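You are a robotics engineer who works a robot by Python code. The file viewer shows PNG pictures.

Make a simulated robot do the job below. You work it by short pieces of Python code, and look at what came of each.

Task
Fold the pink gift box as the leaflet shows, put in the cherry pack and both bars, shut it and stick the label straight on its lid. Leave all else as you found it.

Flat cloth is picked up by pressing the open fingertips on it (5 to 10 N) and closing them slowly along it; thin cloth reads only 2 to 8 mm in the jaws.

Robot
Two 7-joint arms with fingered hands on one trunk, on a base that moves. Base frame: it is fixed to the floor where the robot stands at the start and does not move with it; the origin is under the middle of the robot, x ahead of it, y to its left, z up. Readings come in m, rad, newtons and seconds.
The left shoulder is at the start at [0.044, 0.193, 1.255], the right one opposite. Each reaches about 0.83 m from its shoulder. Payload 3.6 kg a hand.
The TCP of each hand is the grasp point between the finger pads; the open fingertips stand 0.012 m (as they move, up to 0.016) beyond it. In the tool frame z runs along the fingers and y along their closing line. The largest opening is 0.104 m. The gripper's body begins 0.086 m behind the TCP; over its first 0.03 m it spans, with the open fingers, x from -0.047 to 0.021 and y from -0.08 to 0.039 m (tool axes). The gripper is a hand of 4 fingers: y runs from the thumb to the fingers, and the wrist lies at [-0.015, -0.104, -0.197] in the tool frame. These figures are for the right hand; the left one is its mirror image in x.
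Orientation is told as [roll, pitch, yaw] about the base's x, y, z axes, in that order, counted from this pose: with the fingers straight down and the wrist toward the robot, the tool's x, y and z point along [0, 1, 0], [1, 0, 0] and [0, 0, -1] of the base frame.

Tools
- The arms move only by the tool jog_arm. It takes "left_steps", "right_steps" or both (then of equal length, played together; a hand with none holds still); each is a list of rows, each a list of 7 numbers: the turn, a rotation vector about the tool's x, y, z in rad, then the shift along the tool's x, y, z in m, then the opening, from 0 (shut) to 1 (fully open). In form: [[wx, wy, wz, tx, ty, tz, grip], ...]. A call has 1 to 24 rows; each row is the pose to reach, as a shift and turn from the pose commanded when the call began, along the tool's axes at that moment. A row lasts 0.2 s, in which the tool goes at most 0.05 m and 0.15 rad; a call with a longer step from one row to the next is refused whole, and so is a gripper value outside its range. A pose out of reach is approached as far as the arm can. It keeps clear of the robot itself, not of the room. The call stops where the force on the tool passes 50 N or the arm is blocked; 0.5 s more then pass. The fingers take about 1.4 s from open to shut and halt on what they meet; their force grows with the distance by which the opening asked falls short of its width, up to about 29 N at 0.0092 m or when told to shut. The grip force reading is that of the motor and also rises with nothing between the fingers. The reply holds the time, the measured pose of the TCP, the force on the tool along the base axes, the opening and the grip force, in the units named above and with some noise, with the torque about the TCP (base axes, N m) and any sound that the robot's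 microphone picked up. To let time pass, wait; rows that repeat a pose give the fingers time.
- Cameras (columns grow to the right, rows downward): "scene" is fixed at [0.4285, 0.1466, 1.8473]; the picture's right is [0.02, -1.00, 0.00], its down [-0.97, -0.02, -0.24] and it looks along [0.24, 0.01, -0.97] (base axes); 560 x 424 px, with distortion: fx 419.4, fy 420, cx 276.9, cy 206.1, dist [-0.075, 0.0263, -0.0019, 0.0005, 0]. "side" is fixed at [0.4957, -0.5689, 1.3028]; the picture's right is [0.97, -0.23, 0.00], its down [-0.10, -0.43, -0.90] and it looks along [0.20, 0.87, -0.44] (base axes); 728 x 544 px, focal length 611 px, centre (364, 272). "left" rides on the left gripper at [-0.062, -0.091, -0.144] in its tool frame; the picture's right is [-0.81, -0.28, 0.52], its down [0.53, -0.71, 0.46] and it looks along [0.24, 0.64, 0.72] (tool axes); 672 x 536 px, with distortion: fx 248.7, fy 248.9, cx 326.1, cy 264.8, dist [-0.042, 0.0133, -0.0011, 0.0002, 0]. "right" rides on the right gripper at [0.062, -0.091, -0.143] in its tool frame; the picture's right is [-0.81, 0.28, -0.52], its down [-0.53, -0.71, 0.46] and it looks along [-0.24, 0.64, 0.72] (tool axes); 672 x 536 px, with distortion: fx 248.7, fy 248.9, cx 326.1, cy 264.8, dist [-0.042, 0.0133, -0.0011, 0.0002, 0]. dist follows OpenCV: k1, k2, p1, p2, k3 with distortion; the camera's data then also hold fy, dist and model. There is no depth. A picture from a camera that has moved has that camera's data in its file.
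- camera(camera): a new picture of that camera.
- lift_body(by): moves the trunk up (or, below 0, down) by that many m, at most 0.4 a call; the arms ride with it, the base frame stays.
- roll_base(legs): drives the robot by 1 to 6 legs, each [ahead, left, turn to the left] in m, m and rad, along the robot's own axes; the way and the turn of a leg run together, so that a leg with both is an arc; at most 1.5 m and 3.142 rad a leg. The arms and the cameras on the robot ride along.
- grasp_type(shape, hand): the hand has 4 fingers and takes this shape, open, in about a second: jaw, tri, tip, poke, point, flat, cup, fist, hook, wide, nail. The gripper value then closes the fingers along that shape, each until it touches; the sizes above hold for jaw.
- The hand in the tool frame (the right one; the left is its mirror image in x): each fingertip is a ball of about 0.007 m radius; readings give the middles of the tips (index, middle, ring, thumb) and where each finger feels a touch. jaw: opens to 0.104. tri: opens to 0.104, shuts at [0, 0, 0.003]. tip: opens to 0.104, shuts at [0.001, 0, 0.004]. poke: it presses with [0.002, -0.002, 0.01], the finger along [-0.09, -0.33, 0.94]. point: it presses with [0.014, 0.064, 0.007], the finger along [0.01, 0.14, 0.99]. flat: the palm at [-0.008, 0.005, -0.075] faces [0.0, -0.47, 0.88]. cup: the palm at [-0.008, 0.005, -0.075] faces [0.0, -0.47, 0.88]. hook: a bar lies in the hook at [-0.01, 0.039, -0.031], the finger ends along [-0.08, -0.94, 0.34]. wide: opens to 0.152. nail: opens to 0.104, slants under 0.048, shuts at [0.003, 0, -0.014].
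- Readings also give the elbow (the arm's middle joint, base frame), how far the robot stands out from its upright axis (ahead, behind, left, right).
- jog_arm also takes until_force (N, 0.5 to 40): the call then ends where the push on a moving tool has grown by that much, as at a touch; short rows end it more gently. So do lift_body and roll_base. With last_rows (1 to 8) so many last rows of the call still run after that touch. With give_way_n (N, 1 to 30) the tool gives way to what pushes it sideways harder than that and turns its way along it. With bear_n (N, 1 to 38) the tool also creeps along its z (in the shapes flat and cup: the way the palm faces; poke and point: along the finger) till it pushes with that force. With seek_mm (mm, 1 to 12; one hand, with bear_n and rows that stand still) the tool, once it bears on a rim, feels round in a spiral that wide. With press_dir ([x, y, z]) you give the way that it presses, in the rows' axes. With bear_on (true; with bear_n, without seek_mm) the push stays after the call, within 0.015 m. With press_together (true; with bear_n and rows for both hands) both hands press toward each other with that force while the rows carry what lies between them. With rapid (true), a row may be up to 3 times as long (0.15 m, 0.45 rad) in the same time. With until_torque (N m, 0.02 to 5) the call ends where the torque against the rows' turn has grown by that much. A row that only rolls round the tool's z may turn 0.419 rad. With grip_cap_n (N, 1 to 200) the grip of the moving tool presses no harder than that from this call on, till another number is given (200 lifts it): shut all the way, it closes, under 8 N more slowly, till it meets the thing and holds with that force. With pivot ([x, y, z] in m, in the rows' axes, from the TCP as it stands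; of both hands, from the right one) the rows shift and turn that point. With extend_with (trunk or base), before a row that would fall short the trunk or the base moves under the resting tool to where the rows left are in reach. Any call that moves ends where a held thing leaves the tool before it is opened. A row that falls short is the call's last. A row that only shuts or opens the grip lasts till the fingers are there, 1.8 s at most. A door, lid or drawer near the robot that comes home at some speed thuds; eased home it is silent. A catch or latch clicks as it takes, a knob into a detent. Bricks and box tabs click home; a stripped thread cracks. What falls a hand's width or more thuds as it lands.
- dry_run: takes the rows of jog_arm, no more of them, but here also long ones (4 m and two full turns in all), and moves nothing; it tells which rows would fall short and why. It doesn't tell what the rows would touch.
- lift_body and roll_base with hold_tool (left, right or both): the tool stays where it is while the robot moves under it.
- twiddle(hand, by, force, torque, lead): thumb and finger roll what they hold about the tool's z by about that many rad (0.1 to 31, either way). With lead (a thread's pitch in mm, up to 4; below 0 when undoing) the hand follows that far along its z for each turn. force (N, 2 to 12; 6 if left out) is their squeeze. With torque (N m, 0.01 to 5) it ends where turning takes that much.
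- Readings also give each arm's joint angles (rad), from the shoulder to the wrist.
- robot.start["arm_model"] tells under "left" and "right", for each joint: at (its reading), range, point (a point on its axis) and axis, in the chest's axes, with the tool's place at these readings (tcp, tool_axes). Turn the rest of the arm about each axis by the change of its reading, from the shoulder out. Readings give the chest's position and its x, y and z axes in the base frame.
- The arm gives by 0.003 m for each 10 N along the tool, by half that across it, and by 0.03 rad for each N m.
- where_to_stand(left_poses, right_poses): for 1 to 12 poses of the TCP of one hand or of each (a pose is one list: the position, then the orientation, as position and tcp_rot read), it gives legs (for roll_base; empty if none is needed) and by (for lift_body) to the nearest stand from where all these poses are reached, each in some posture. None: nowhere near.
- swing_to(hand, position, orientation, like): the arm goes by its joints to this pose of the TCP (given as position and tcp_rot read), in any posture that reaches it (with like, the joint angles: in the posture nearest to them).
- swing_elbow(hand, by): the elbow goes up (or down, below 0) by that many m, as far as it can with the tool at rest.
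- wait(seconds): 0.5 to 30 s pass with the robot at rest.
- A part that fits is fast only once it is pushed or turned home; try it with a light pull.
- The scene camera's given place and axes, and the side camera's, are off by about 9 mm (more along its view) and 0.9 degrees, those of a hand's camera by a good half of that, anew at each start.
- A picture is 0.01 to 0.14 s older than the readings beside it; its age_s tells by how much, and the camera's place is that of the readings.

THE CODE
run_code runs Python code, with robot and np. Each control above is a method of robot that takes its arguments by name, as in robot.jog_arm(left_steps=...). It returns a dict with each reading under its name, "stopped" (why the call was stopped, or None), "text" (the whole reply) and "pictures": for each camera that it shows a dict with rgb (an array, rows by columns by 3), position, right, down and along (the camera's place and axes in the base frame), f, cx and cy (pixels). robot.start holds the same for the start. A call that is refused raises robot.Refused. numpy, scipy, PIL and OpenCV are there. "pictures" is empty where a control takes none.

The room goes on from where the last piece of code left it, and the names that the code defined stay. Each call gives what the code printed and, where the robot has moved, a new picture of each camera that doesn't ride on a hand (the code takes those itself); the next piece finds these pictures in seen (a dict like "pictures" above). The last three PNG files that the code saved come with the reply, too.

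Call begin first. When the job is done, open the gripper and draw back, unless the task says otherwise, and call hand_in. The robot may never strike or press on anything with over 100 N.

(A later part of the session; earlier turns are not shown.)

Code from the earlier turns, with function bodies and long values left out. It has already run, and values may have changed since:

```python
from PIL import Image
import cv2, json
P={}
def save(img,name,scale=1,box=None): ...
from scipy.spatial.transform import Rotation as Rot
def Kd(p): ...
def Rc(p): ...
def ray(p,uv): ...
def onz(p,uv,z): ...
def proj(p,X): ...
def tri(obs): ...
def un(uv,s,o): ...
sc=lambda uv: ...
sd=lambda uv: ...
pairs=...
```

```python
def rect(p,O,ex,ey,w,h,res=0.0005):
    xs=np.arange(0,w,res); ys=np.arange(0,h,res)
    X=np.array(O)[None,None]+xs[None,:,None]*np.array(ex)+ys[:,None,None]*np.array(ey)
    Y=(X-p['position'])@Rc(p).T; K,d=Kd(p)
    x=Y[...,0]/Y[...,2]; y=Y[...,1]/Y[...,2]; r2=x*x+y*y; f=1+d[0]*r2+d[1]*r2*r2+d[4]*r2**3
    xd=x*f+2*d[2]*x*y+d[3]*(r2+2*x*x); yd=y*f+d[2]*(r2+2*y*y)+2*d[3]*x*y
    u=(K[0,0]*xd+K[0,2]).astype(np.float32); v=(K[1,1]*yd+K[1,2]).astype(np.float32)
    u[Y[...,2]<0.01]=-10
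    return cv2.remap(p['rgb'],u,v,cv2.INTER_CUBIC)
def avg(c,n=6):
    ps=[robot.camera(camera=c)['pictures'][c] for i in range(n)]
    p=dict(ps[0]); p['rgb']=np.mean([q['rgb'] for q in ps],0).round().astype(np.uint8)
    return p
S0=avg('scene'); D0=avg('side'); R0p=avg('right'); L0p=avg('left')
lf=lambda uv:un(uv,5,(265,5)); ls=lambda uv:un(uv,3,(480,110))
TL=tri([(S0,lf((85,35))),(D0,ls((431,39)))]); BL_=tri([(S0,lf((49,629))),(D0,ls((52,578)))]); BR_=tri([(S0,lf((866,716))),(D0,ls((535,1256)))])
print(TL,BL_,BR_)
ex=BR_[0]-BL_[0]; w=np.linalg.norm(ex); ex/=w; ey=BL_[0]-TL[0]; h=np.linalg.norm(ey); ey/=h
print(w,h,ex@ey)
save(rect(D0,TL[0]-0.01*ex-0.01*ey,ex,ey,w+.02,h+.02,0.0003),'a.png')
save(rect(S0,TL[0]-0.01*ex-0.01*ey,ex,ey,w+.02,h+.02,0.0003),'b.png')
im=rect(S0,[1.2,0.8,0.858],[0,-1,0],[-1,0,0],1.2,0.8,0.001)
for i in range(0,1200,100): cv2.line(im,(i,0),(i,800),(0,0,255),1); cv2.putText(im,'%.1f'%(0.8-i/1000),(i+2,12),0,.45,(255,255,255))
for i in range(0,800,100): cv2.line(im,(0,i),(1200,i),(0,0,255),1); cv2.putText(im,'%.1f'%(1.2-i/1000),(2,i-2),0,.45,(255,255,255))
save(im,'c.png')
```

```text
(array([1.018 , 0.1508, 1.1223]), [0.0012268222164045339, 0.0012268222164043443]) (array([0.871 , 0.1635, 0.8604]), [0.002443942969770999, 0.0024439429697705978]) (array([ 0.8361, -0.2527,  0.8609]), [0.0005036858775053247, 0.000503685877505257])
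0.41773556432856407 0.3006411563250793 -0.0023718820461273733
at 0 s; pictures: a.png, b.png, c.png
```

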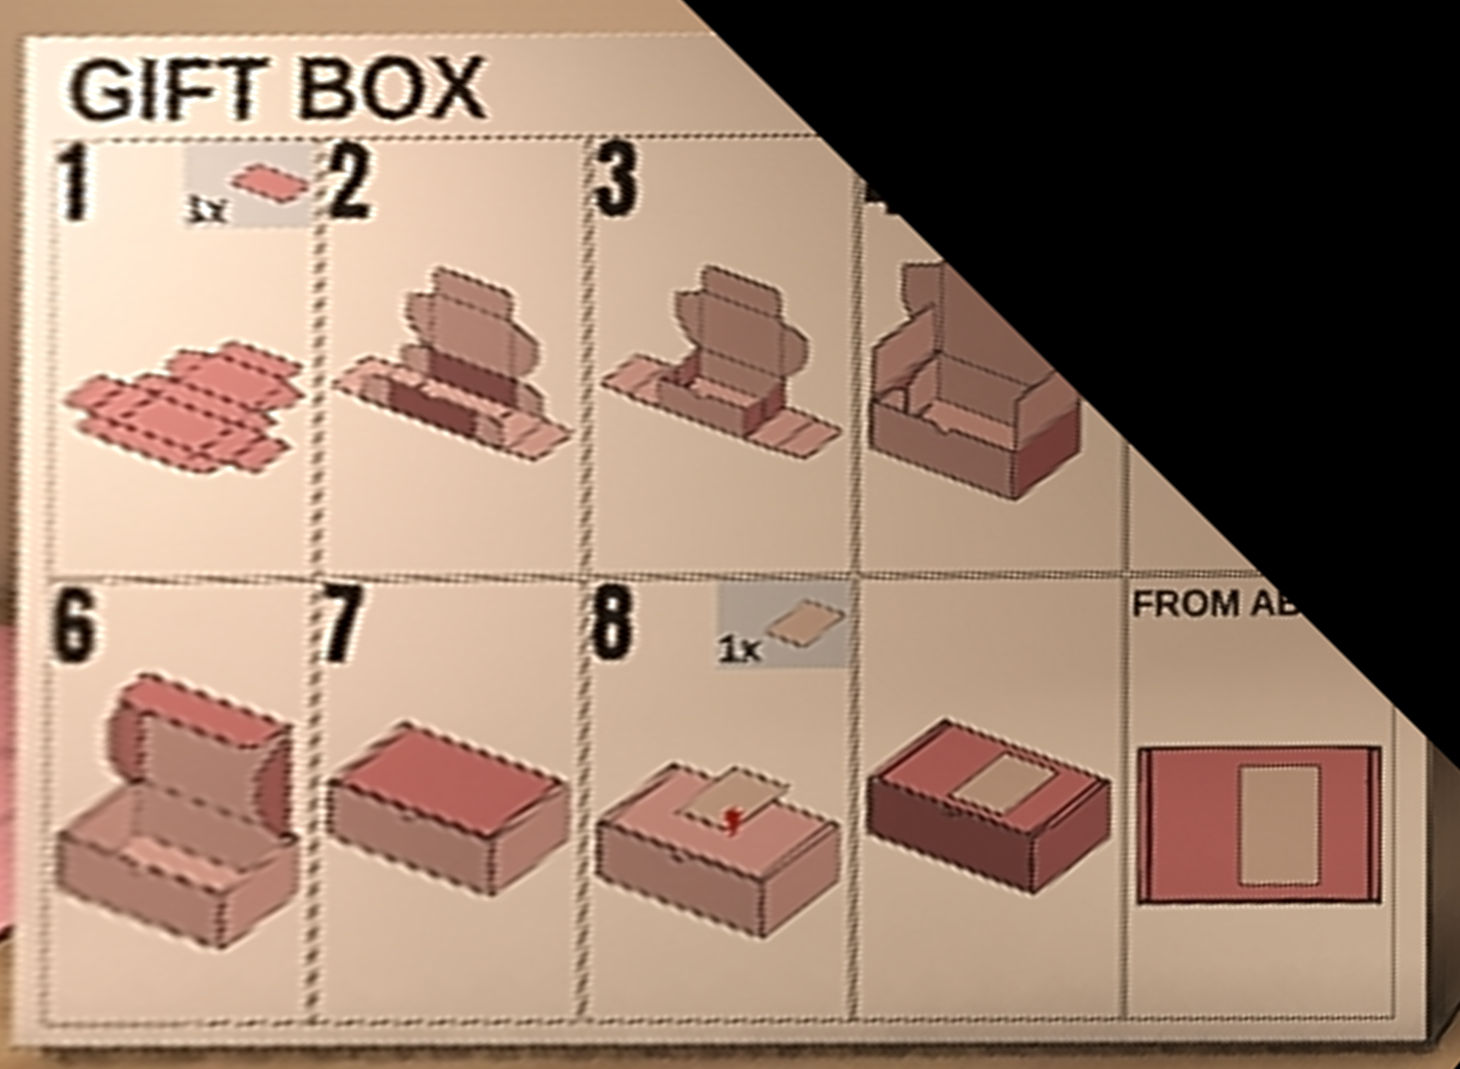

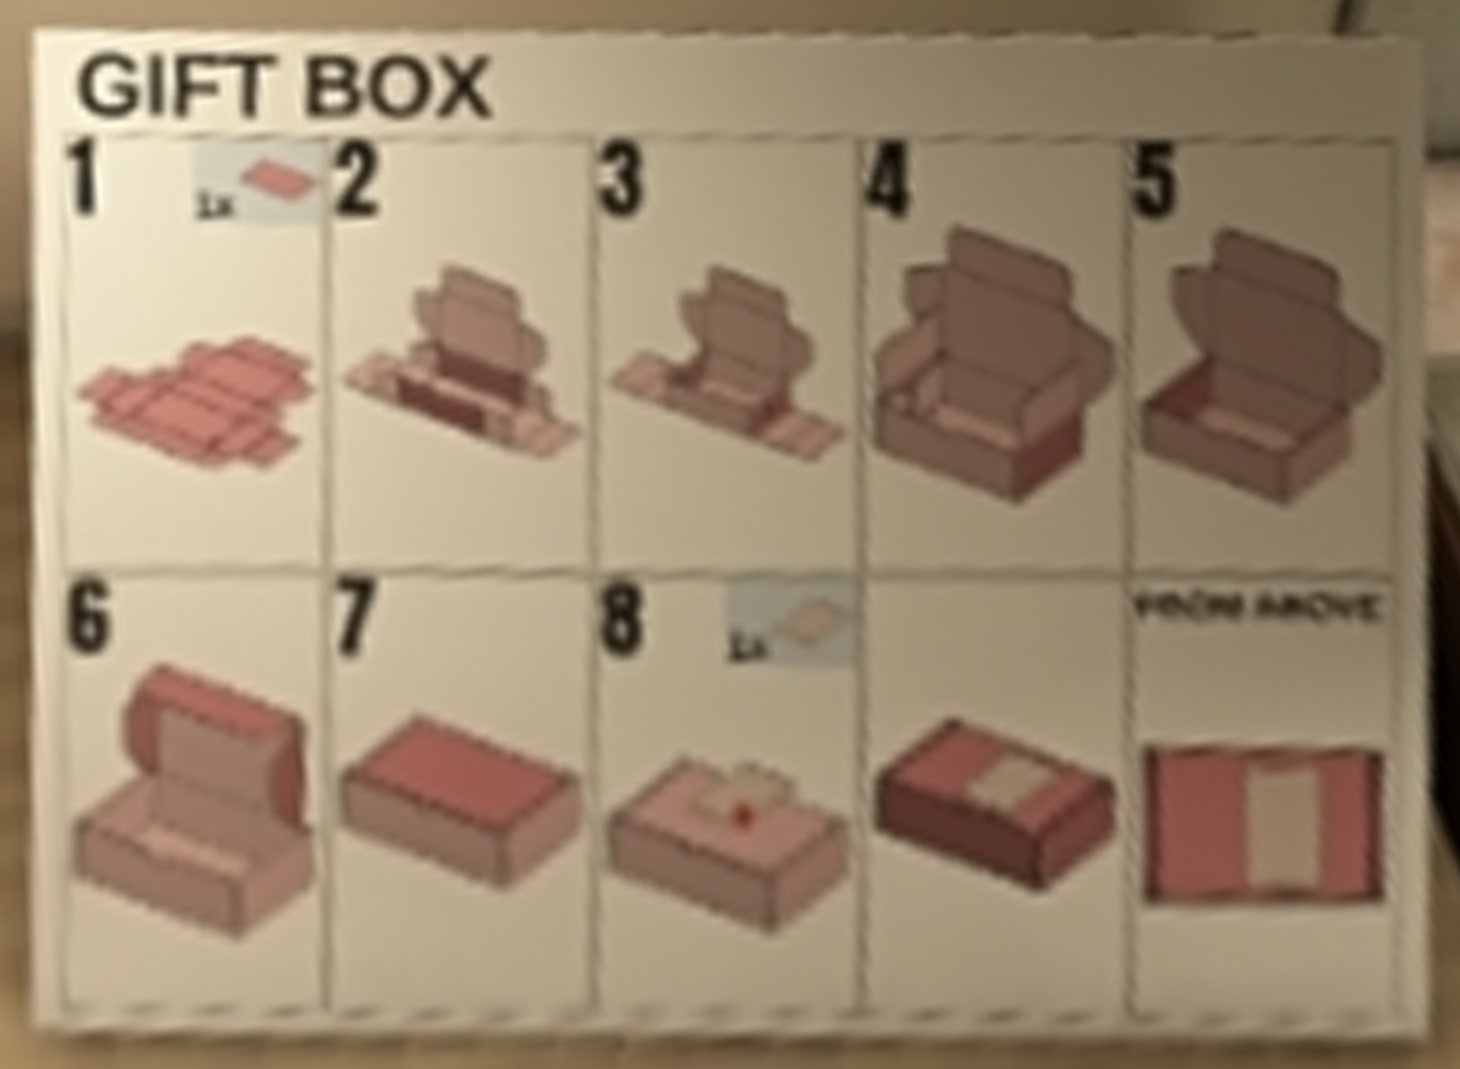

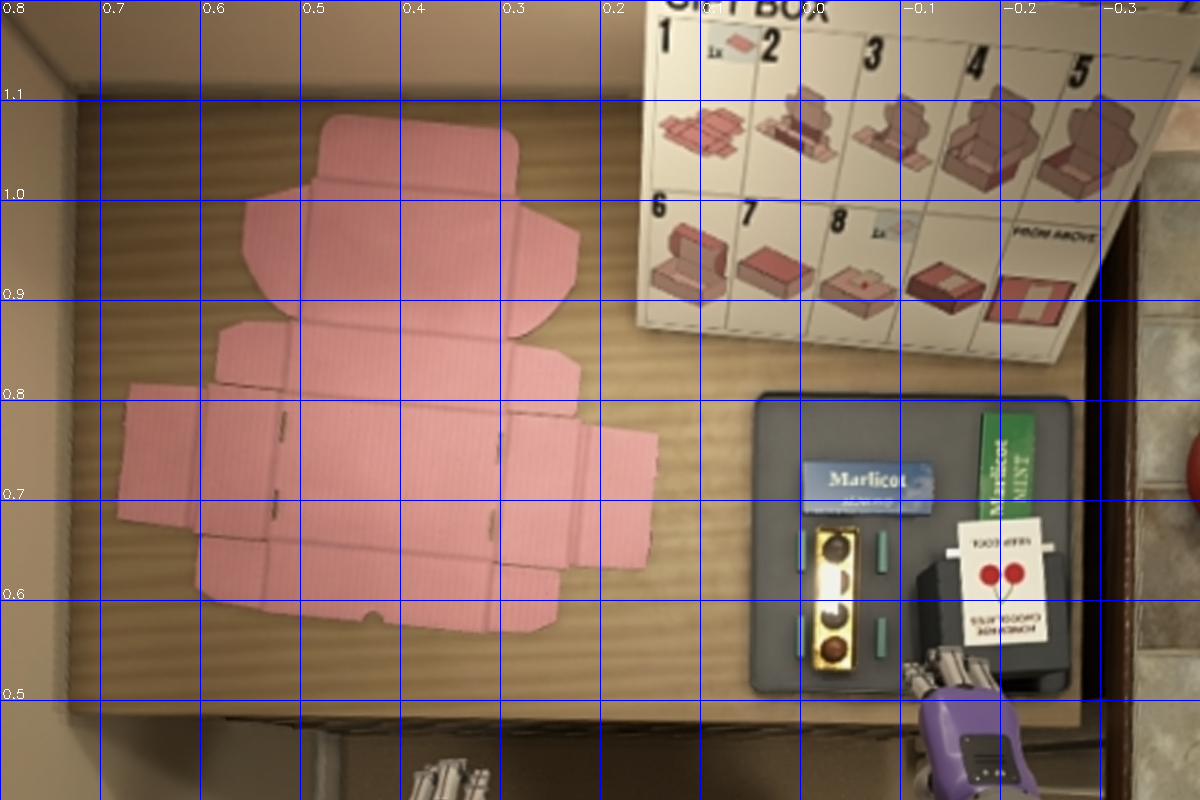

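```python
RT0=np.array([[0,1,0],[1,0,0],[0,0,-1.]]).T
def RPY(r=0,p=0,y=0,deg=True): return Rot.from_euler('xyz',[r,p,y],degrees=deg).as_matrix()@RT0
def toRPY(R): return Rot.from_matrix(R@RT0.T).as_euler('xyz')
ST=dict(robot.start); G={'left':1.,'right':1.}
LOG=[]
def upd(r):
    for k,v in r.items():
        if k not in('pictures',): ST[k]=v
    return r
def pos(h): return np.array(ST[h+'_position'],float)
def rot(h): return RPY(*ST[h+'_tcp_rot'],deg=False)
def frc(h): return np.array(ST[h+'_contact_force'],float)
def tips(h): return pos(h)+np.array(ST[h+'_fingertips'])@rot(h).T
def show(hs=('left','right')):
    if isinstance(hs,str): hs=[hs]
    for h in hs:
        print(h,'p',pos(h),'rpy',np.degrees(ST[h+'_tcp_rot']).round(1),'F',frc(h),'w',ST[h+'_grip_width'],'gf',ST[h+'_grip_force'],'elb',ST[h+'_elbow'])
def interp(p0,R0,g0,wps,step,astep):
    out=[]
    for w in wps:
        p1=p0 if w[0] is None else np.array(w[0],float); R1=R0 if len(w)<2 or w[1] is None else w[1]; g1=g0 if len(w)<3 or w[2] is None else w[2]
        rv=Rot.from_matrix(R0.T@R1).as_rotvec()
        n=max(1,int(np.ceil(max(np.linalg.norm(p1-p0)/step,np.linalg.norm(rv)/astep)-1e-6)))
        for i in range(1,n+1):
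            s=i/n; out.append((p0+(p1-p0)*s,R0@Rot.from_rotvec(rv*s).as_matrix(),g0+(g1-g0)*s))
        p0,R0,g0=p1,R1,g1
    return out
def torows(p0,R0,poses):
    return [[*map(float,Rot.from_matrix(R0.T@R).as_rotvec()),*map(float,R0.T@(p-p0)),float(np.clip(g,0,1))] for p,R,g in poses]
import re
def extra(r):
    keys=tuple(k for k in r.keys() if k not in('stopped','text','pictures'))
    known=('t:','left_position','left_tcp','left_contact','left_torque','left_grip','left_shape','left_fingertips','left_joint','left_elbow','right_position','right_tcp','right_contact','right_torque','right_grip','right_shape','right_fingertips','right_joint','right_elbow','trunk travel','robot x','stands out','chest ')
    return [l for l in r['text'].split('\n') if l.strip() and not l.startswith(known)]
def go(left=None,right=None,step=0.03,astep=0.12,quiet=False,**kw):
    W={h:w for h,w in(('left',left),('right',right)) if w is not None}
    T={h:interp(pos(h),rot(h),G[h],w,step,astep) for h,w in W.items()}
    n=max(len(t) for t in T.values())
    for h in T: T[h]+= [T[h][-1]]*(n-len(T[h]))
    i=0; base={h:(pos(h),rot(h)) for h in T}
    while i<n:
        a={h+'_steps':torows(*base[h],T[h][i:i+24]) for h in T}
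        r=upd(robot.jog_arm(**a,**kw)); LOG.append(r['text'])
        j=min(n,i+24)-1
        for h in T: G[h]=T[h][j][2]; base[h]=T[h][j][:2]
        e=extra(r)
        if e and not quiet: print('  >',e)
        if r['stopped']:
            if not quiet: print('STOPPED',r['stopped'])
            break
        i+=24
    return r
def grip(h,g,**kw):
    r=upd(robot.jog_arm(**{h+'_steps':[[0,0,0,0,0,0,float(g)]]*2},**kw)); G[h]=g
    e=extra(r)
    if e: print('  >',e)
    return r
def shape(h,s):
    r=upd(robot.grasp_type(shape=s,hand=h)); G[h]=1.; return r
def cam(c):
    r=robot.camera(camera=c); upd({k:v for k,v in r.items() if k not in('stopped','text')}); return r['pictures'][c]
r=go(right=[([0.50,-0.15,1.13],RPY(0,0,0))]); show()
shape('right','nail'); ims=[]
for g in [1,0.45,0.3,0.0]:
    grip('right',g); print(g,ST['right_grip_width'],ST['right_fingertips'])
    p=cam('side'); u,v=proj(p,pos('right'))[0].astype(int); ims.append(np.array(Image.fromarray(p['rgb']).crop((u-110,v-150,u+110,v+50))))
save(np.vstack([np.hstack(ims[:2]),np.hstack(ims[2:])]),'a.png',3)
print(r['text'])
```

```text
> ["right joints allow a turn about the tool's z of: [2.443, -3.491]"]
left p [0.3597 0.2996 1.0356] rpy [ 0.  -0.1  0.1] F [ 0.3 -0.4 -0.2] w 0.1039 gf 0.0 elb [0.0548, 0.4437, 1.07]
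right p [ 0.4997 -0.1508  1.131 ] rpy [0.2 0.1 0. ] F [-0.3 -0.5  0.1] w 0.1036 gf 0.0 elb [0.2713, -0.4039, 1.215]
  > ['left_mean force: [0.21, 0.16, 0.24]', 'right_mean force: [-0.26, -0.17, -0.29]', "right joints allow a turn about the tool's z of: [2.443, -3.491]"]
1 0.104 [[0.0011, 0.0585, 0.0019], [-0.0085, -0.0028, -0.047], [-0.025, -0.0067, -0.0554], [0.0004, -0.0599, 0.0025]]
  > ['left_mean force: [0.09, -0.07, -0.03]', 'right_mean force: [-0.01, -0.11, -0.11]', "right joints allow a turn about the tool's z of: [2.443, -3.491]"]
0.45 0.0455 [[0.0011, 0.0299, -0.0142], [-0.0085, -0.0028, -0.047], [-0.025, -0.0067, -0.0554], [0.0016, -0.0301, -0.0144]]
  > ['left_mean force: [-0.06, 0.29, 0.1]', 'right_mean force: [-0.14, 0.14, -0.13]', "right joints allow a turn about the tool's z of: [2.443, -3.491]"]
0.3 0.0315 [[0.0015, 0.0225, -0.014], [-0.009, -0.0032, -0.0469], [-0.025, -0.0067, -0.0554], [0.0015, -0.0233, -0.0153]]
  > ['left_mean force: [0.0, -0.06, -0.14]', 'right_mean force: [-0.04, -0.01, -0.2]', "right joints allow a turn about the tool's z of: [2.443, -3.491]"]
0.0 0.0001 [[0.0042, 0.0029, -0.0146], [-0.0087, -0.0035, -0.0494], [-0.0253, -0.0068, -0.0571], [0.0024, -0.0068, -0.0142]]
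t: 1.3
left_position: [0.3597, 0.2996, 1.0356]
left_tcp_rot: [0.0, -0.002, 0.001]
left_contact_force: [0.3, -0.4, -0.2]
left_torque: [0.01, 0.01, 0.0]
left_grip_width: 0.1039
left_grip_force: 0.0
left_shape: jaw
left_fingertips: [[-0.0059, 0.0581, 0.0031], [0.0104, 0.0587, 0.0037], [0.0276, 0.0601, -0.0006], [-0.0008, -0.0585, 0.0022]]
left_joint angles: [0.236, 0.915, 0.323, 2.501, 0.885, -1.665, 0.55]
left_elbow: [0.0548, 0.4437, 1.07]
right_position: [0.4997, -0.1508, 1.131]
right_tcp_rot: [0.003, 0.002, 0.0]
right_contact_force: [-0.3, -0.5, 0.1]
right_torque: [0.02, -0.01, -0.02]
right_grip_width: 0.1036
right_grip_force: 0.0
right_shape: jaw
right_fingertips: [[0.0057, 0.0575, 0.0036], [-0.012, 0.0594, 0.0041], [-0.0285, 0.059, 0.0007], [0.0002, -0.0593, 0.0014]]
right_joint angles: [1.653, 0.815, -1.023, 2.058, 0.993, -1.682, 1.044]
right_elbow: [0.2713, -0.4039, 1.215]
right joints allow a turn about the tool's z of: [2.443, -3.491]
trunk travel left (down, up): [-0.48, 0.056]
robot x, y, heading: [0.0011, -0.003, 0.001]
stands out: [0.575, 0.26, 0.524, 0.476]
chest position: [0.0248, 0.0001, 1.2618]
chest axes: [[0.9472, 0.0001, -0.3207], [0.0, 1.0, 0.0001], [0.3207, -0.0001, 0.9472]]
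at 8 s; pictures: scene, side, a.png
```

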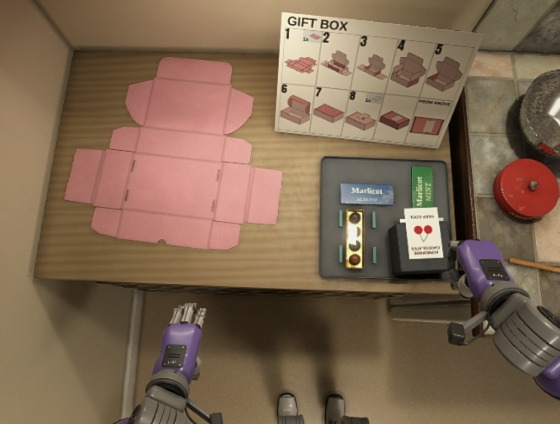

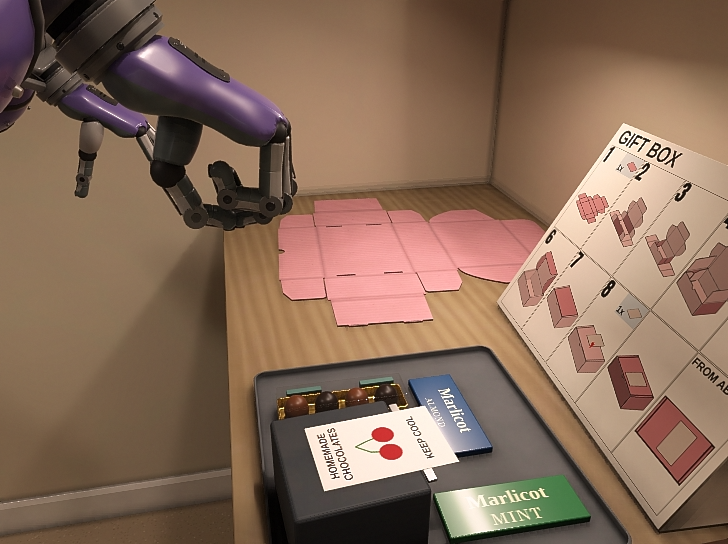

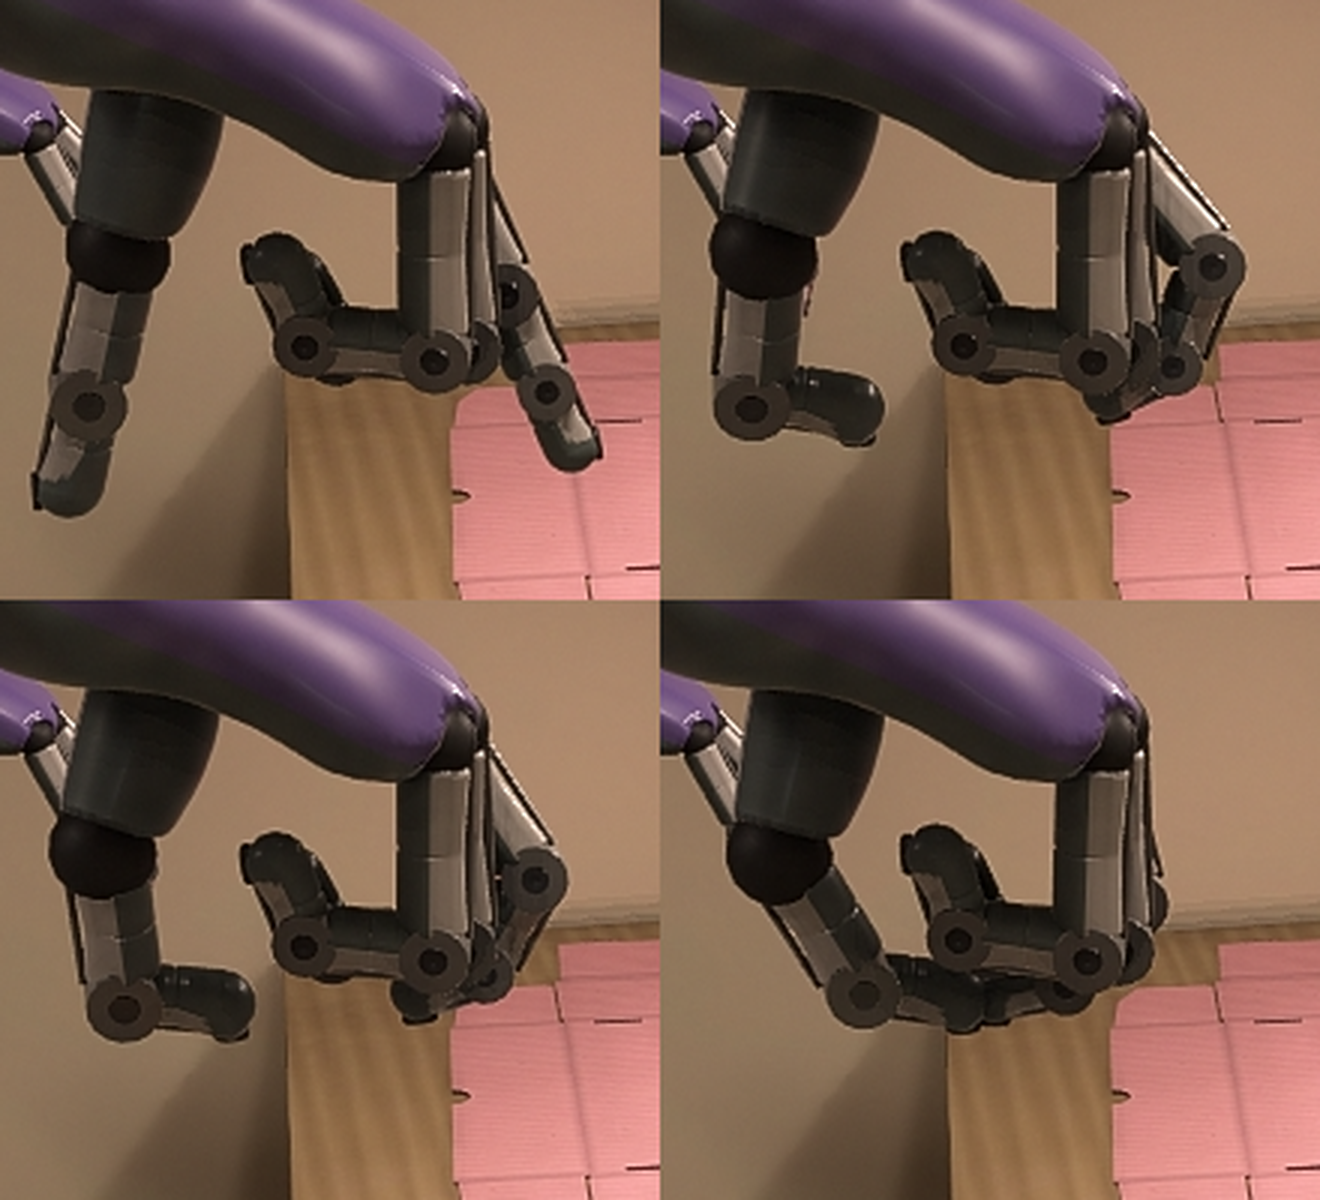

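```python
_extra=extra
def extra(r): return [l for l in _extra(r) if 'joints allow' not in l and 'mean force' not in l]
print(onz(seen['scene'],(288,394),0.03),onz(seen['scene'],(334,394),0.03))
shape('right','jaw')
go(right=[([0.42,-0.12,1.13],RPY(0,35,0))],left=[([0.40,0.27,1.12],RPY(0,0,0))]); show()
a=cam('right'); b=cam('left')
save(np.hstack([b['rgb'],a['rgb']]),'a.png',1.3)
print(ST['stands out'])
print(robot.where_to_stand(left_poses=[[0.72,0.45,0.87,0,0,0],[0.6,0.45,0.87,0,0,0],[0.85,0.45,0.87,0,0,0]],right_poses=[[0.72,0.4,0.87,0,0,0.6],[0.6,0.4,0.87,0,0,0],[0.85,0.35,0.87,0,0,0.6]])['text'])
```

```text
[0.0956 0.0941 0.03  ] [ 0.0989 -0.0935  0.03  ]
left p [0.4002 0.2692 1.1193] rpy [ 0.  -0.1  0.1] F [0.8 0.4 0.9] w 0.1039 gf 0.1 elb [0.1448, 0.4703, 1.1577]
right p [ 0.4214 -0.1216  1.13  ] rpy [-0.2 35.1 -0.2] F [ 0.1 -0.1 -0.2] w 0.0972 gf 0.0 elb [0.3003, -0.3717, 1.2727]
[0.507, 0.26, 0.55, 0.442]
legs: [[0.15, 0.3, 0.0]]
by: -0.3
at 12 s; pictures: scene, side, a.png
```

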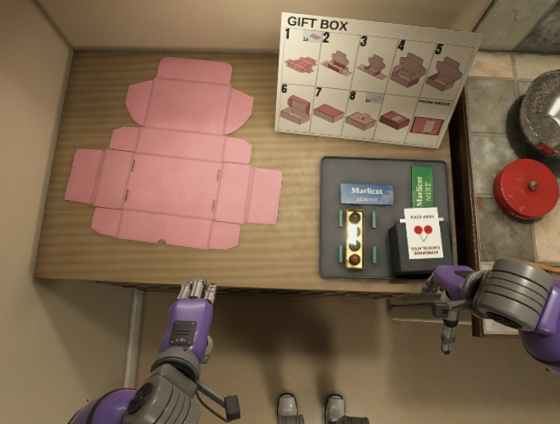

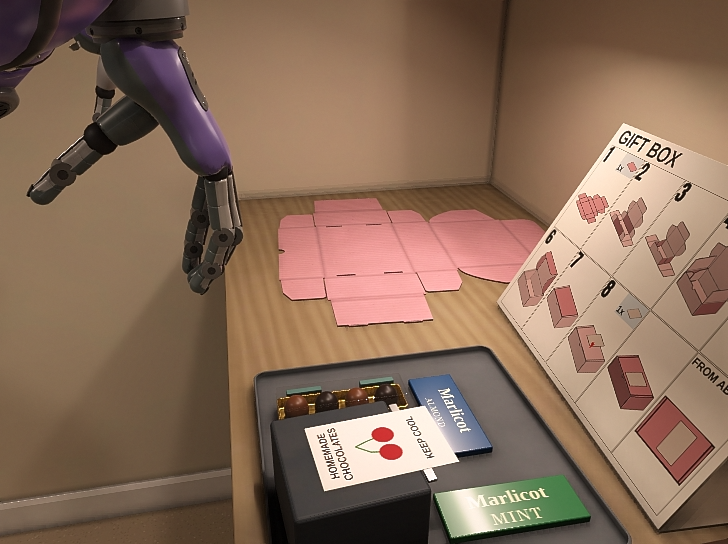

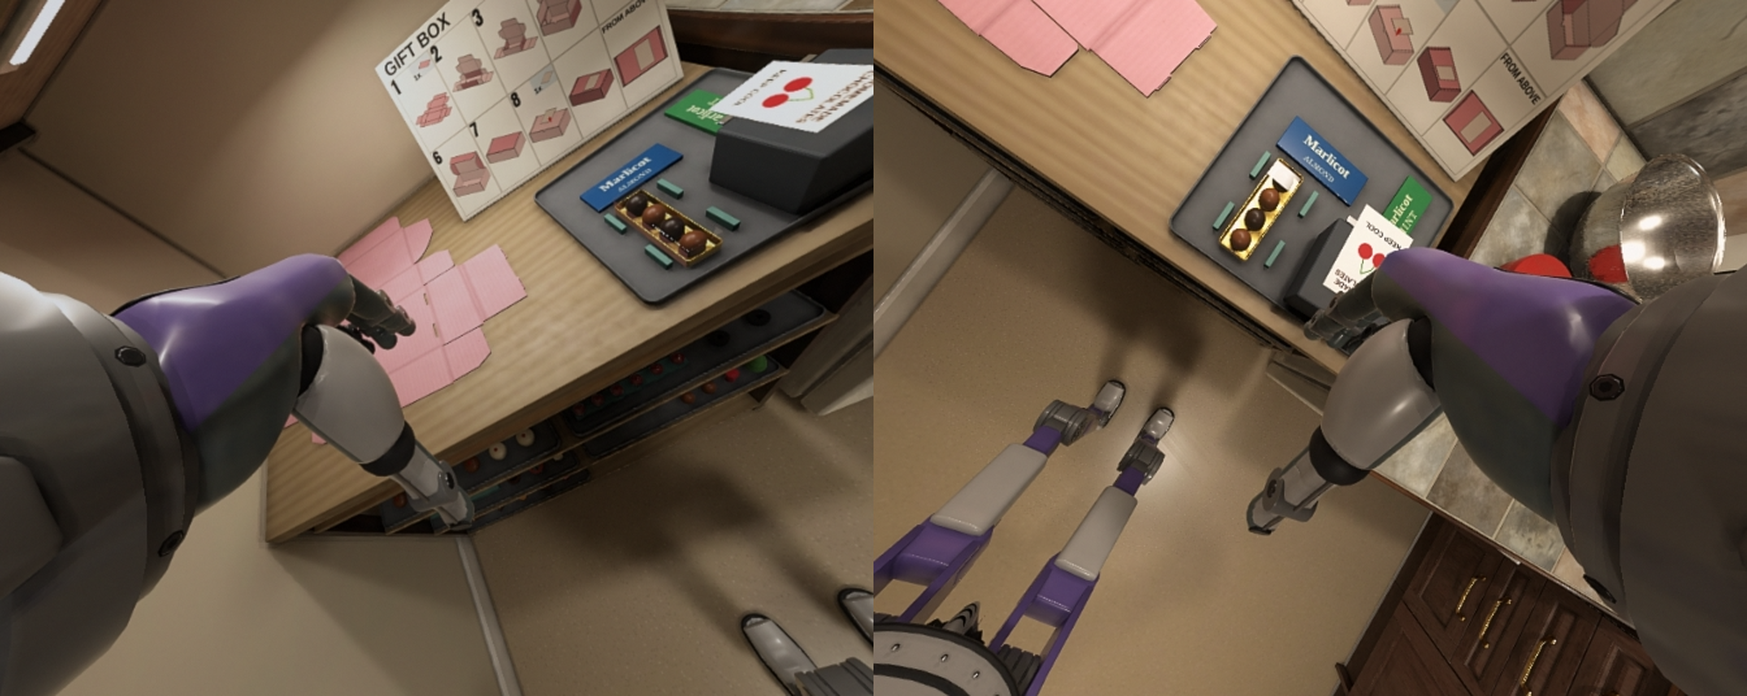

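```python
go(right=[([0.42,-0.10,1.13],RPY(0,0,0))])
r=upd(robot.roll_base(legs=[[0.2,0.10,0]])); print(r['stopped'],extra(r),ST['robot x, y, heading'],ST['stands out']); show()
a0=cam('left')
go(left=[([0.62,0.36,1.15],RPY(0,-35,0))]); show('left')
a1=cam('left')
save(np.hstack([a0['rgb'],a1['rgb']]),'a.png',1.3)
```

```text
None [] [0.1946, 0.1023, 0.004] [0.496, 0.26, 0.55, 0.464]
left p [0.5992 0.3698 1.12  ] rpy [0.  0.  0.2] F [-0.3  0.2 -0.1] w 0.1039 gf 0.1 elb [0.3432, 0.5709, 1.154]
right p [0.6184 0.0011 1.1294] rpy [0.3 0.1 0.3] F [ 0.2  0.2 -0.3] w 0.0972 gf 0.1 elb [0.4796, -0.2982, 1.2723]
  > ['left hand out of reach, approached as far as the arm can: row 3 (row 3: joint 4 at its end (1 is at the shoulder); short by 0.005 m and 0.087 rad)']
left p [0.6068 0.367  1.1318] rpy [  0.1 -12.3   0.1] F [ 0.3 -0.5  1. ] w 0.1039 gf 0.2 elb [0.3172, 0.5803, 1.1508]
at 19 s; pictures: scene, side, a.png
```

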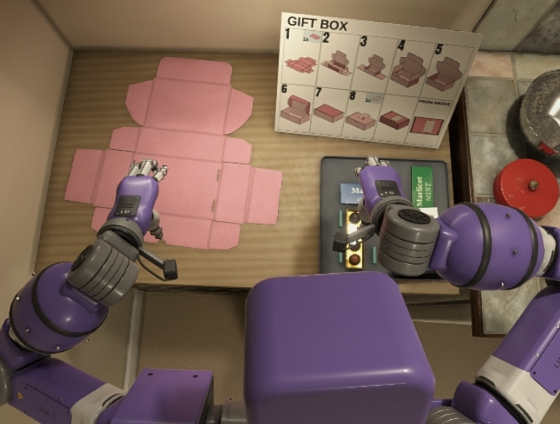

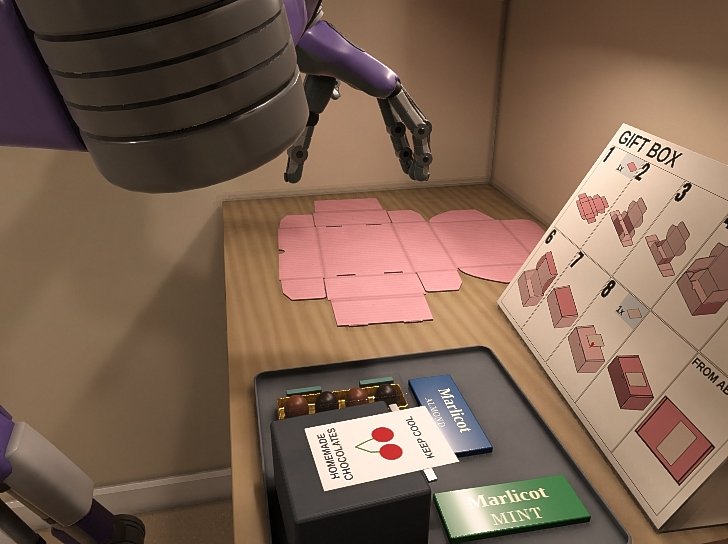

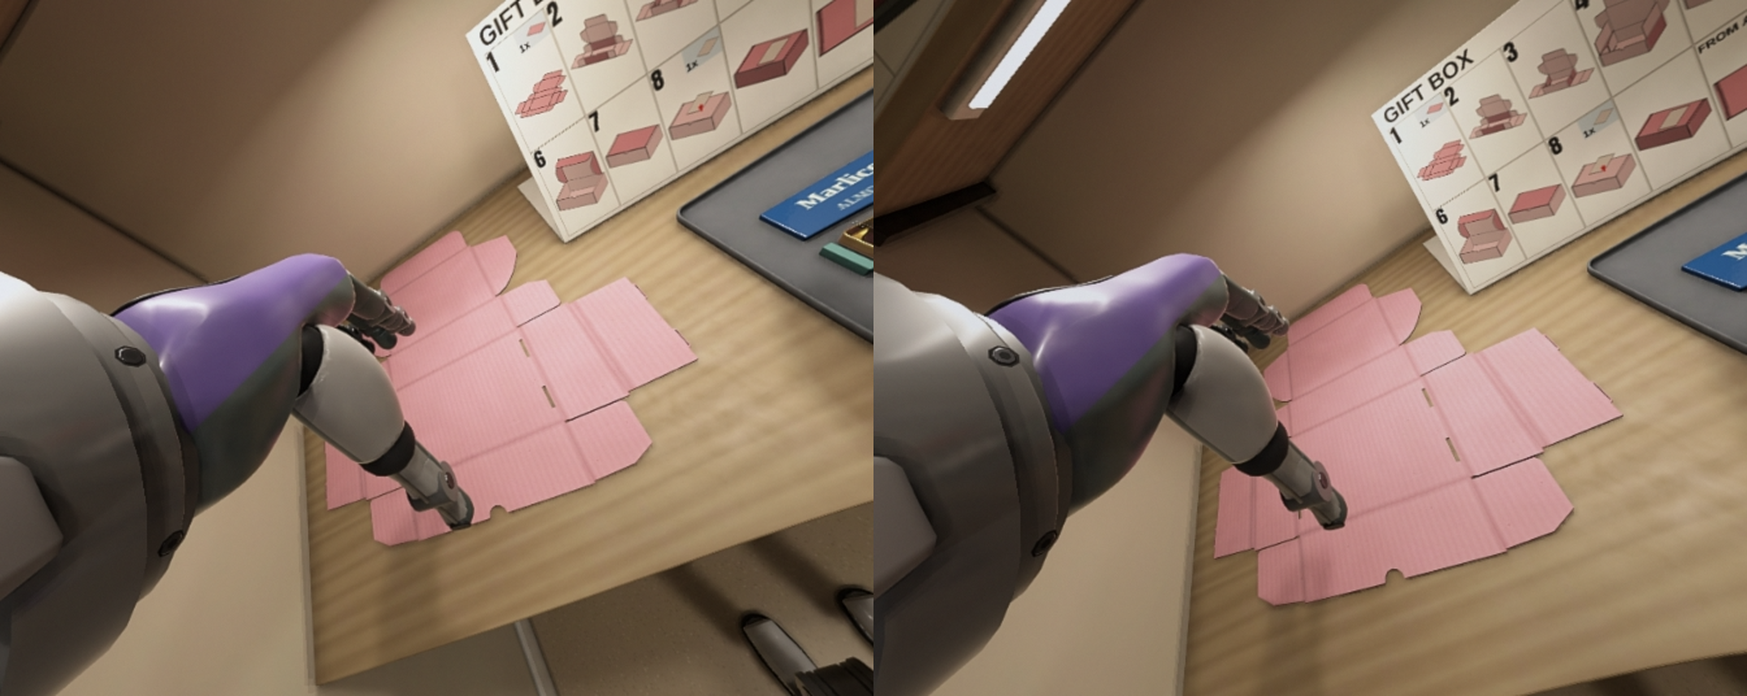

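```python
def onplane(p,uv,n,d):
    v=ray(p,uv); o=np.array(p['position']); n=np.array(n,float); return o+v*(d-n@o)/(n@v)
c=onplane(a1,(78,158),[1,0,0],1.105); print(c)
c2=onplane(a1,(93,140),[1,0,0],1.105); print(c2)
for uv in [(0,100),(30,60),(75,5),(0,30),(80,82),(140,5)]: print(uv,onz(a1,uv,c2[2]))
V=[]
def view(h):
    p=dict(avg(h,3)); cam(h); p['hand']=h; p['tp']=pos(h); p['tR']=rot(h); V.append(p); return p
for p_,r_ in [([0.66,0.42,1.08],(0,10,0)),([0.72,0.46,1.02],(0,15,20)),([0.74,0.45,1.05],(-15,5,-10)),([0.70,0.50,0.98],(10,-10,10)),([0.68,0.42,1.0],(0,-10,35))]:
    go(left=[(p_,RPY(*r_))],step=0.04); show('left'); view('left')
    if ST['left_elbow'][1]>0.61: print('elbow!'); break
save(np.vstack([np.hstack([v['rgb'] for v in V[:2]]),np.hstack([v['rgb'] for v in V[-2:]])]),'a.png',1)
print(ST['stands out'],ST['chest position'])
```

```text
[1.105  0.7337 1.3924]
[1.105  0.6768 1.3928]
(0, 100) [0.8183 0.5334 1.3928]
(30, 60) [0.8207 0.4804 1.3928]
(75, 5) [0.8286 0.4141 1.3928]
(0, 30) [0.7795 0.4554 1.3928]
(80, 82) [0.9155 0.5084 1.3928]
(140, 5) [0.9166 0.3859 1.3928]
left p [0.6615 0.4186 1.0784] rpy [-0.4 10.4 -0.2] F [-0.2 -0.2 -0.5] w 0.1039 gf 0.1 elb [0.3743, 0.5568, 1.1469]
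left p [0.7188 0.4598 1.0197] rpy [ 0.2 14.9 19.9] F [-0.5  0.5  0.4] w 0.1039 gf 0.1 elb [0.4043, 0.5232, 1.1276]
left p [0.7402 0.4515 1.0516] rpy [-15.    4.9  -9.9] F [0.3 0.  0.3] w 0.1039 gf 0.1 elb [0.3975, 0.5356, 1.1309]
left p [0.6995 0.4997 0.979 ] rpy [ 10.1 -10.4  10. ] F [-0.3  0.  -0.5] w 0.1039 gf 0.1 elb [0.2995, 0.5607, 1.1086]
left p [0.6815 0.4208 0.9999] rpy [ -0.2 -10.1  35.1] F [-0.1  0.2  0. ] w 0.1039 gf 0.0 elb [0.3493, 0.51, 1.0539]
[0.546, 0.26, 0.488, 0.464] [0.2232, 0.1006, 1.2626]
at 30 s; pictures: scene, side, a.png
```

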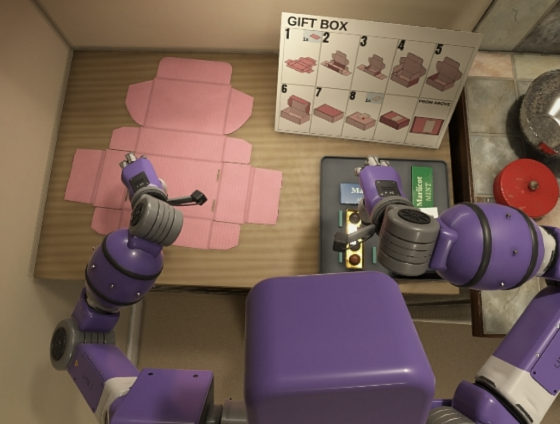

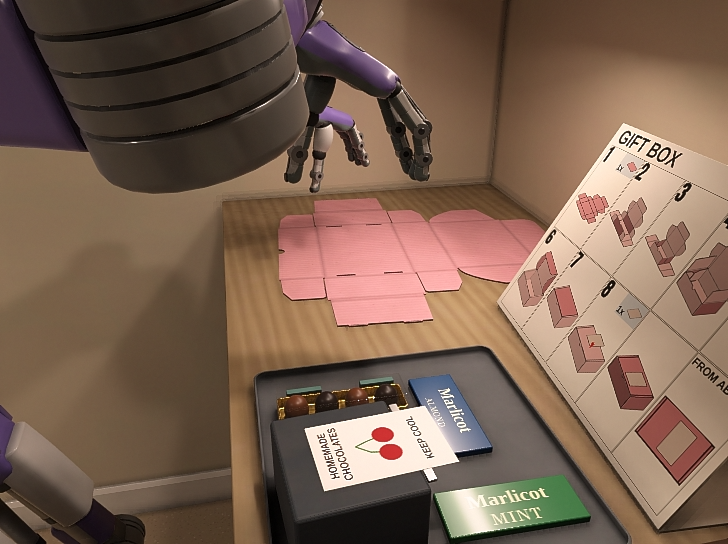

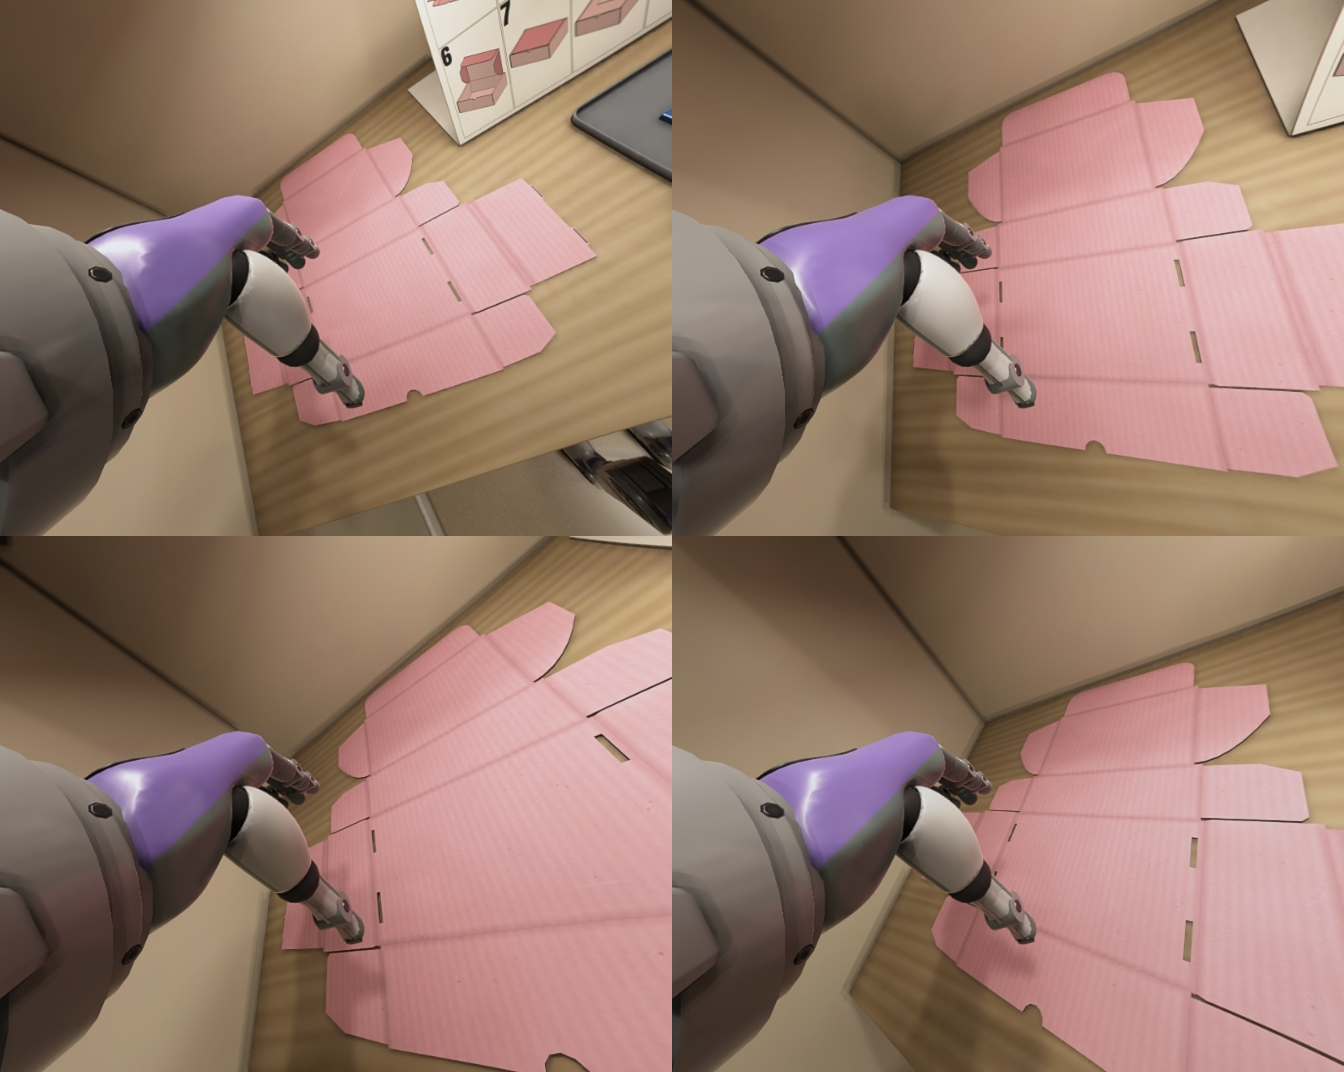

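```python
go(left=[([0.66,0.53,1.03],RPY(0,0,10))],step=0.04); show('left'); view('left')
for p_,r_ in [([0.66,0.12,1.08],(0,0,20)),([0.70,0.22,1.03],(0,5,40)),([0.72,0.25,1.0],(10,-5,15)),([0.68,0.25,0.99],(-10,-5,30)),([0.66,0.2,1.05],(-10,10,0))]:
    go(right=[(p_,RPY(*r_))],step=0.04); show('right'); view('right')
save(np.vstack([np.hstack([v['rgb'] for v in V[-5:-3]]),np.hstack([v['rgb'] for v in V[-3:-1]])]),'a.png',1)
print(ST['stands out'],ST['chest position'])
```

```text
left p [0.6603 0.5305 1.0303] rpy [0.2 0.3 9.8] F [-0.2  0.2 -0.5] w 0.1039 gf 0.1 elb [0.2895, 0.576, 1.1327]
right p [0.6599 0.1199 1.0821] rpy [ 0.  -0.2 20.2] F [ 0.1 -0.3 -0.1] w 0.0973 gf 0.0 elb [0.5294, -0.2163, 1.2461]
right p [0.7008 0.2199 1.0294] rpy [-0.1  5.4 40.2] F [-0.1  0.6  0.3] w 0.0973 gf 0.0 elb [0.5529, -0.1215, 1.2242]
right p [0.7189 0.2503 0.9994] rpy [10.4 -5.3 14.8] F [-0.3  0.   0. ] w 0.0973 gf 0.0 elb [0.5467, -0.1122, 1.1783]
right p [0.6797 0.2509 0.9899] rpy [-10.4  -4.8  29.9] F [-0.3 -0.7 -0.2] w 0.0973 gf 0.1 elb [0.5525, -0.0801, 1.2031]
right p [0.6609 0.1998 1.0495] rpy [-9.8 10.   0. ] F [-0.4 -0.4 -0.4] w 0.0973 gf 0.1 elb [0.5545, -0.069, 1.2418]
[0.544, 0.26, 0.549, 0.26] [0.2239, 0.1009, 1.2609]
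at 42 s; pictures: scene, side, a.png
```

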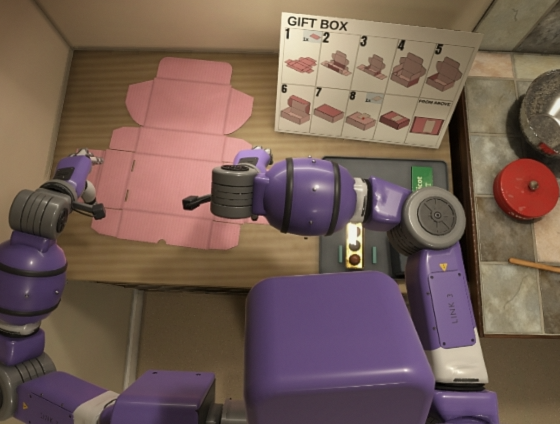

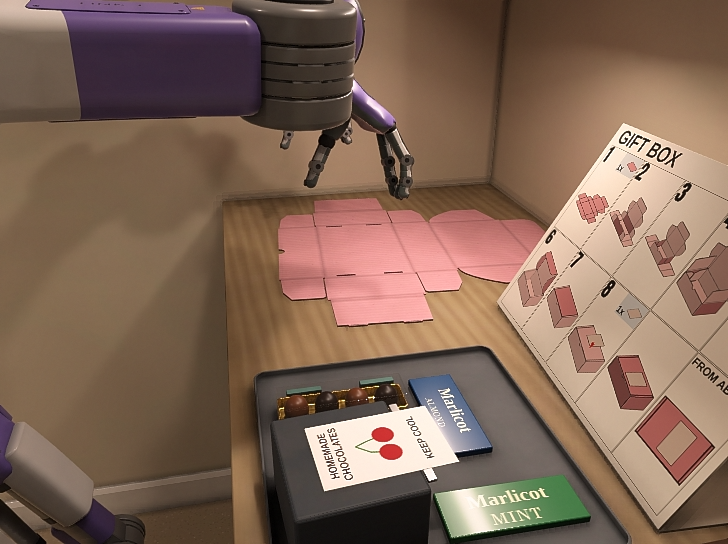

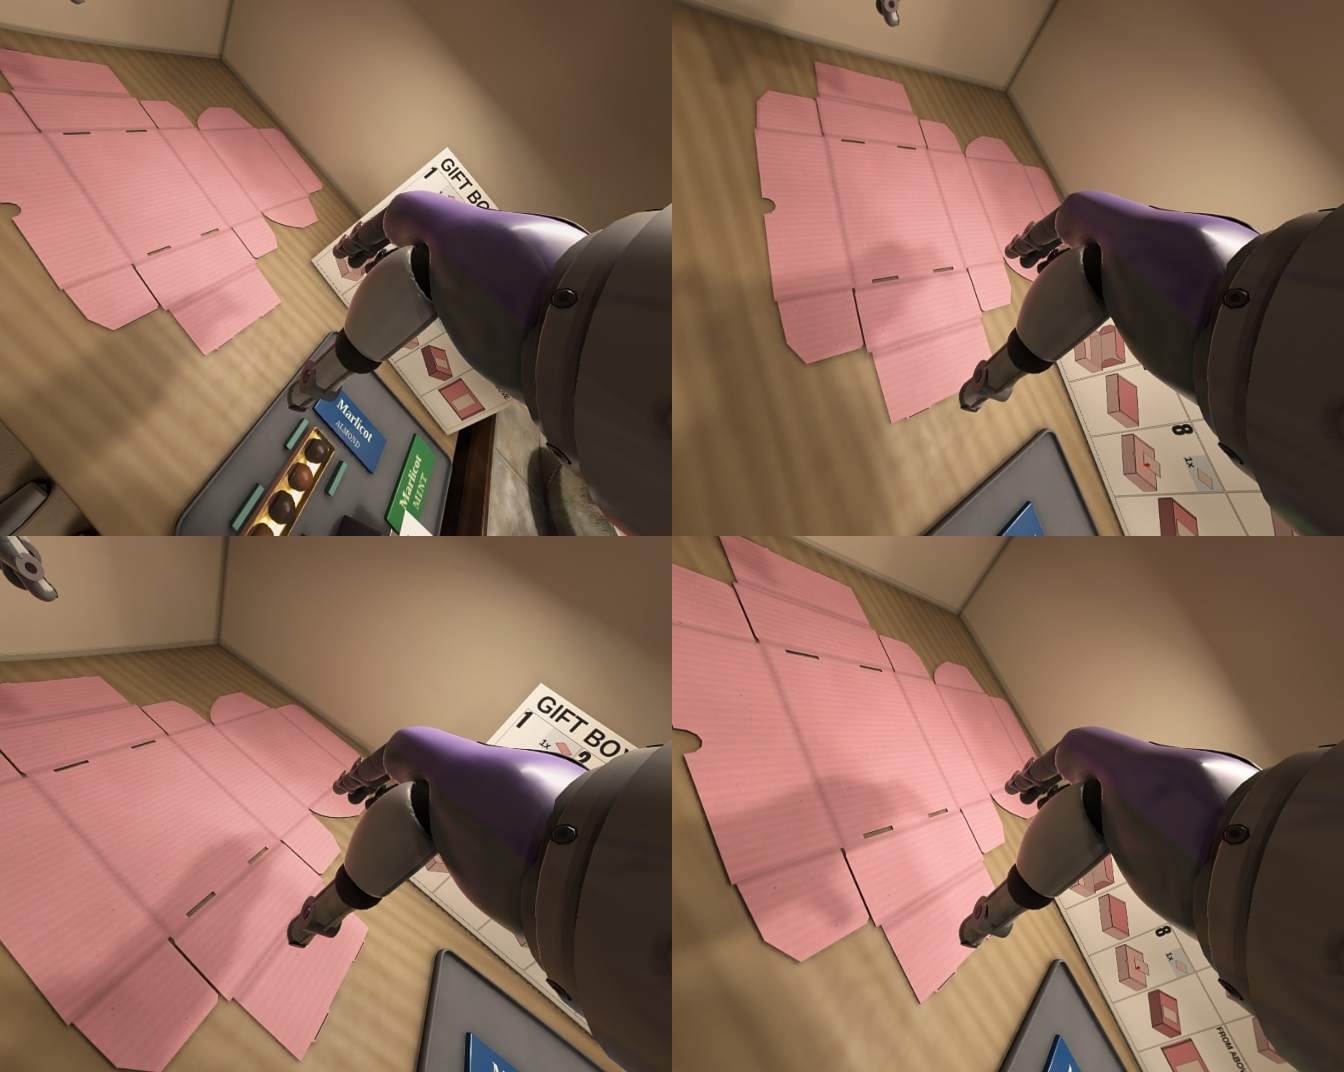

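```python
yaw0=np.radians(-5.6); C0=np.array([0.7206,0.412,0.858])
def bframe(yaw): return np.array([np.cos(yaw),np.sin(yaw),0]),np.array([-np.sin(yaw),np.cos(yaw),0])
def rectbox(p,C=C0,yaw=yaw0,res=0.0005,u=(-0.17,0.39),v=(-0.3,0.3)):
    eu,ev=bframe(yaw)
    return rect(p,C+eu*u[1]+ev*v[1],-ev,-eu,v[1]-v[0],u[1]-u[0],res)
save(rectbox(V[1]),'a.png'); save(rectbox(V[7]),'b.png'); save(rectbox(S0),'c.png')
```

```text
at 42 s; pictures: a.png, b.png, c.png
```

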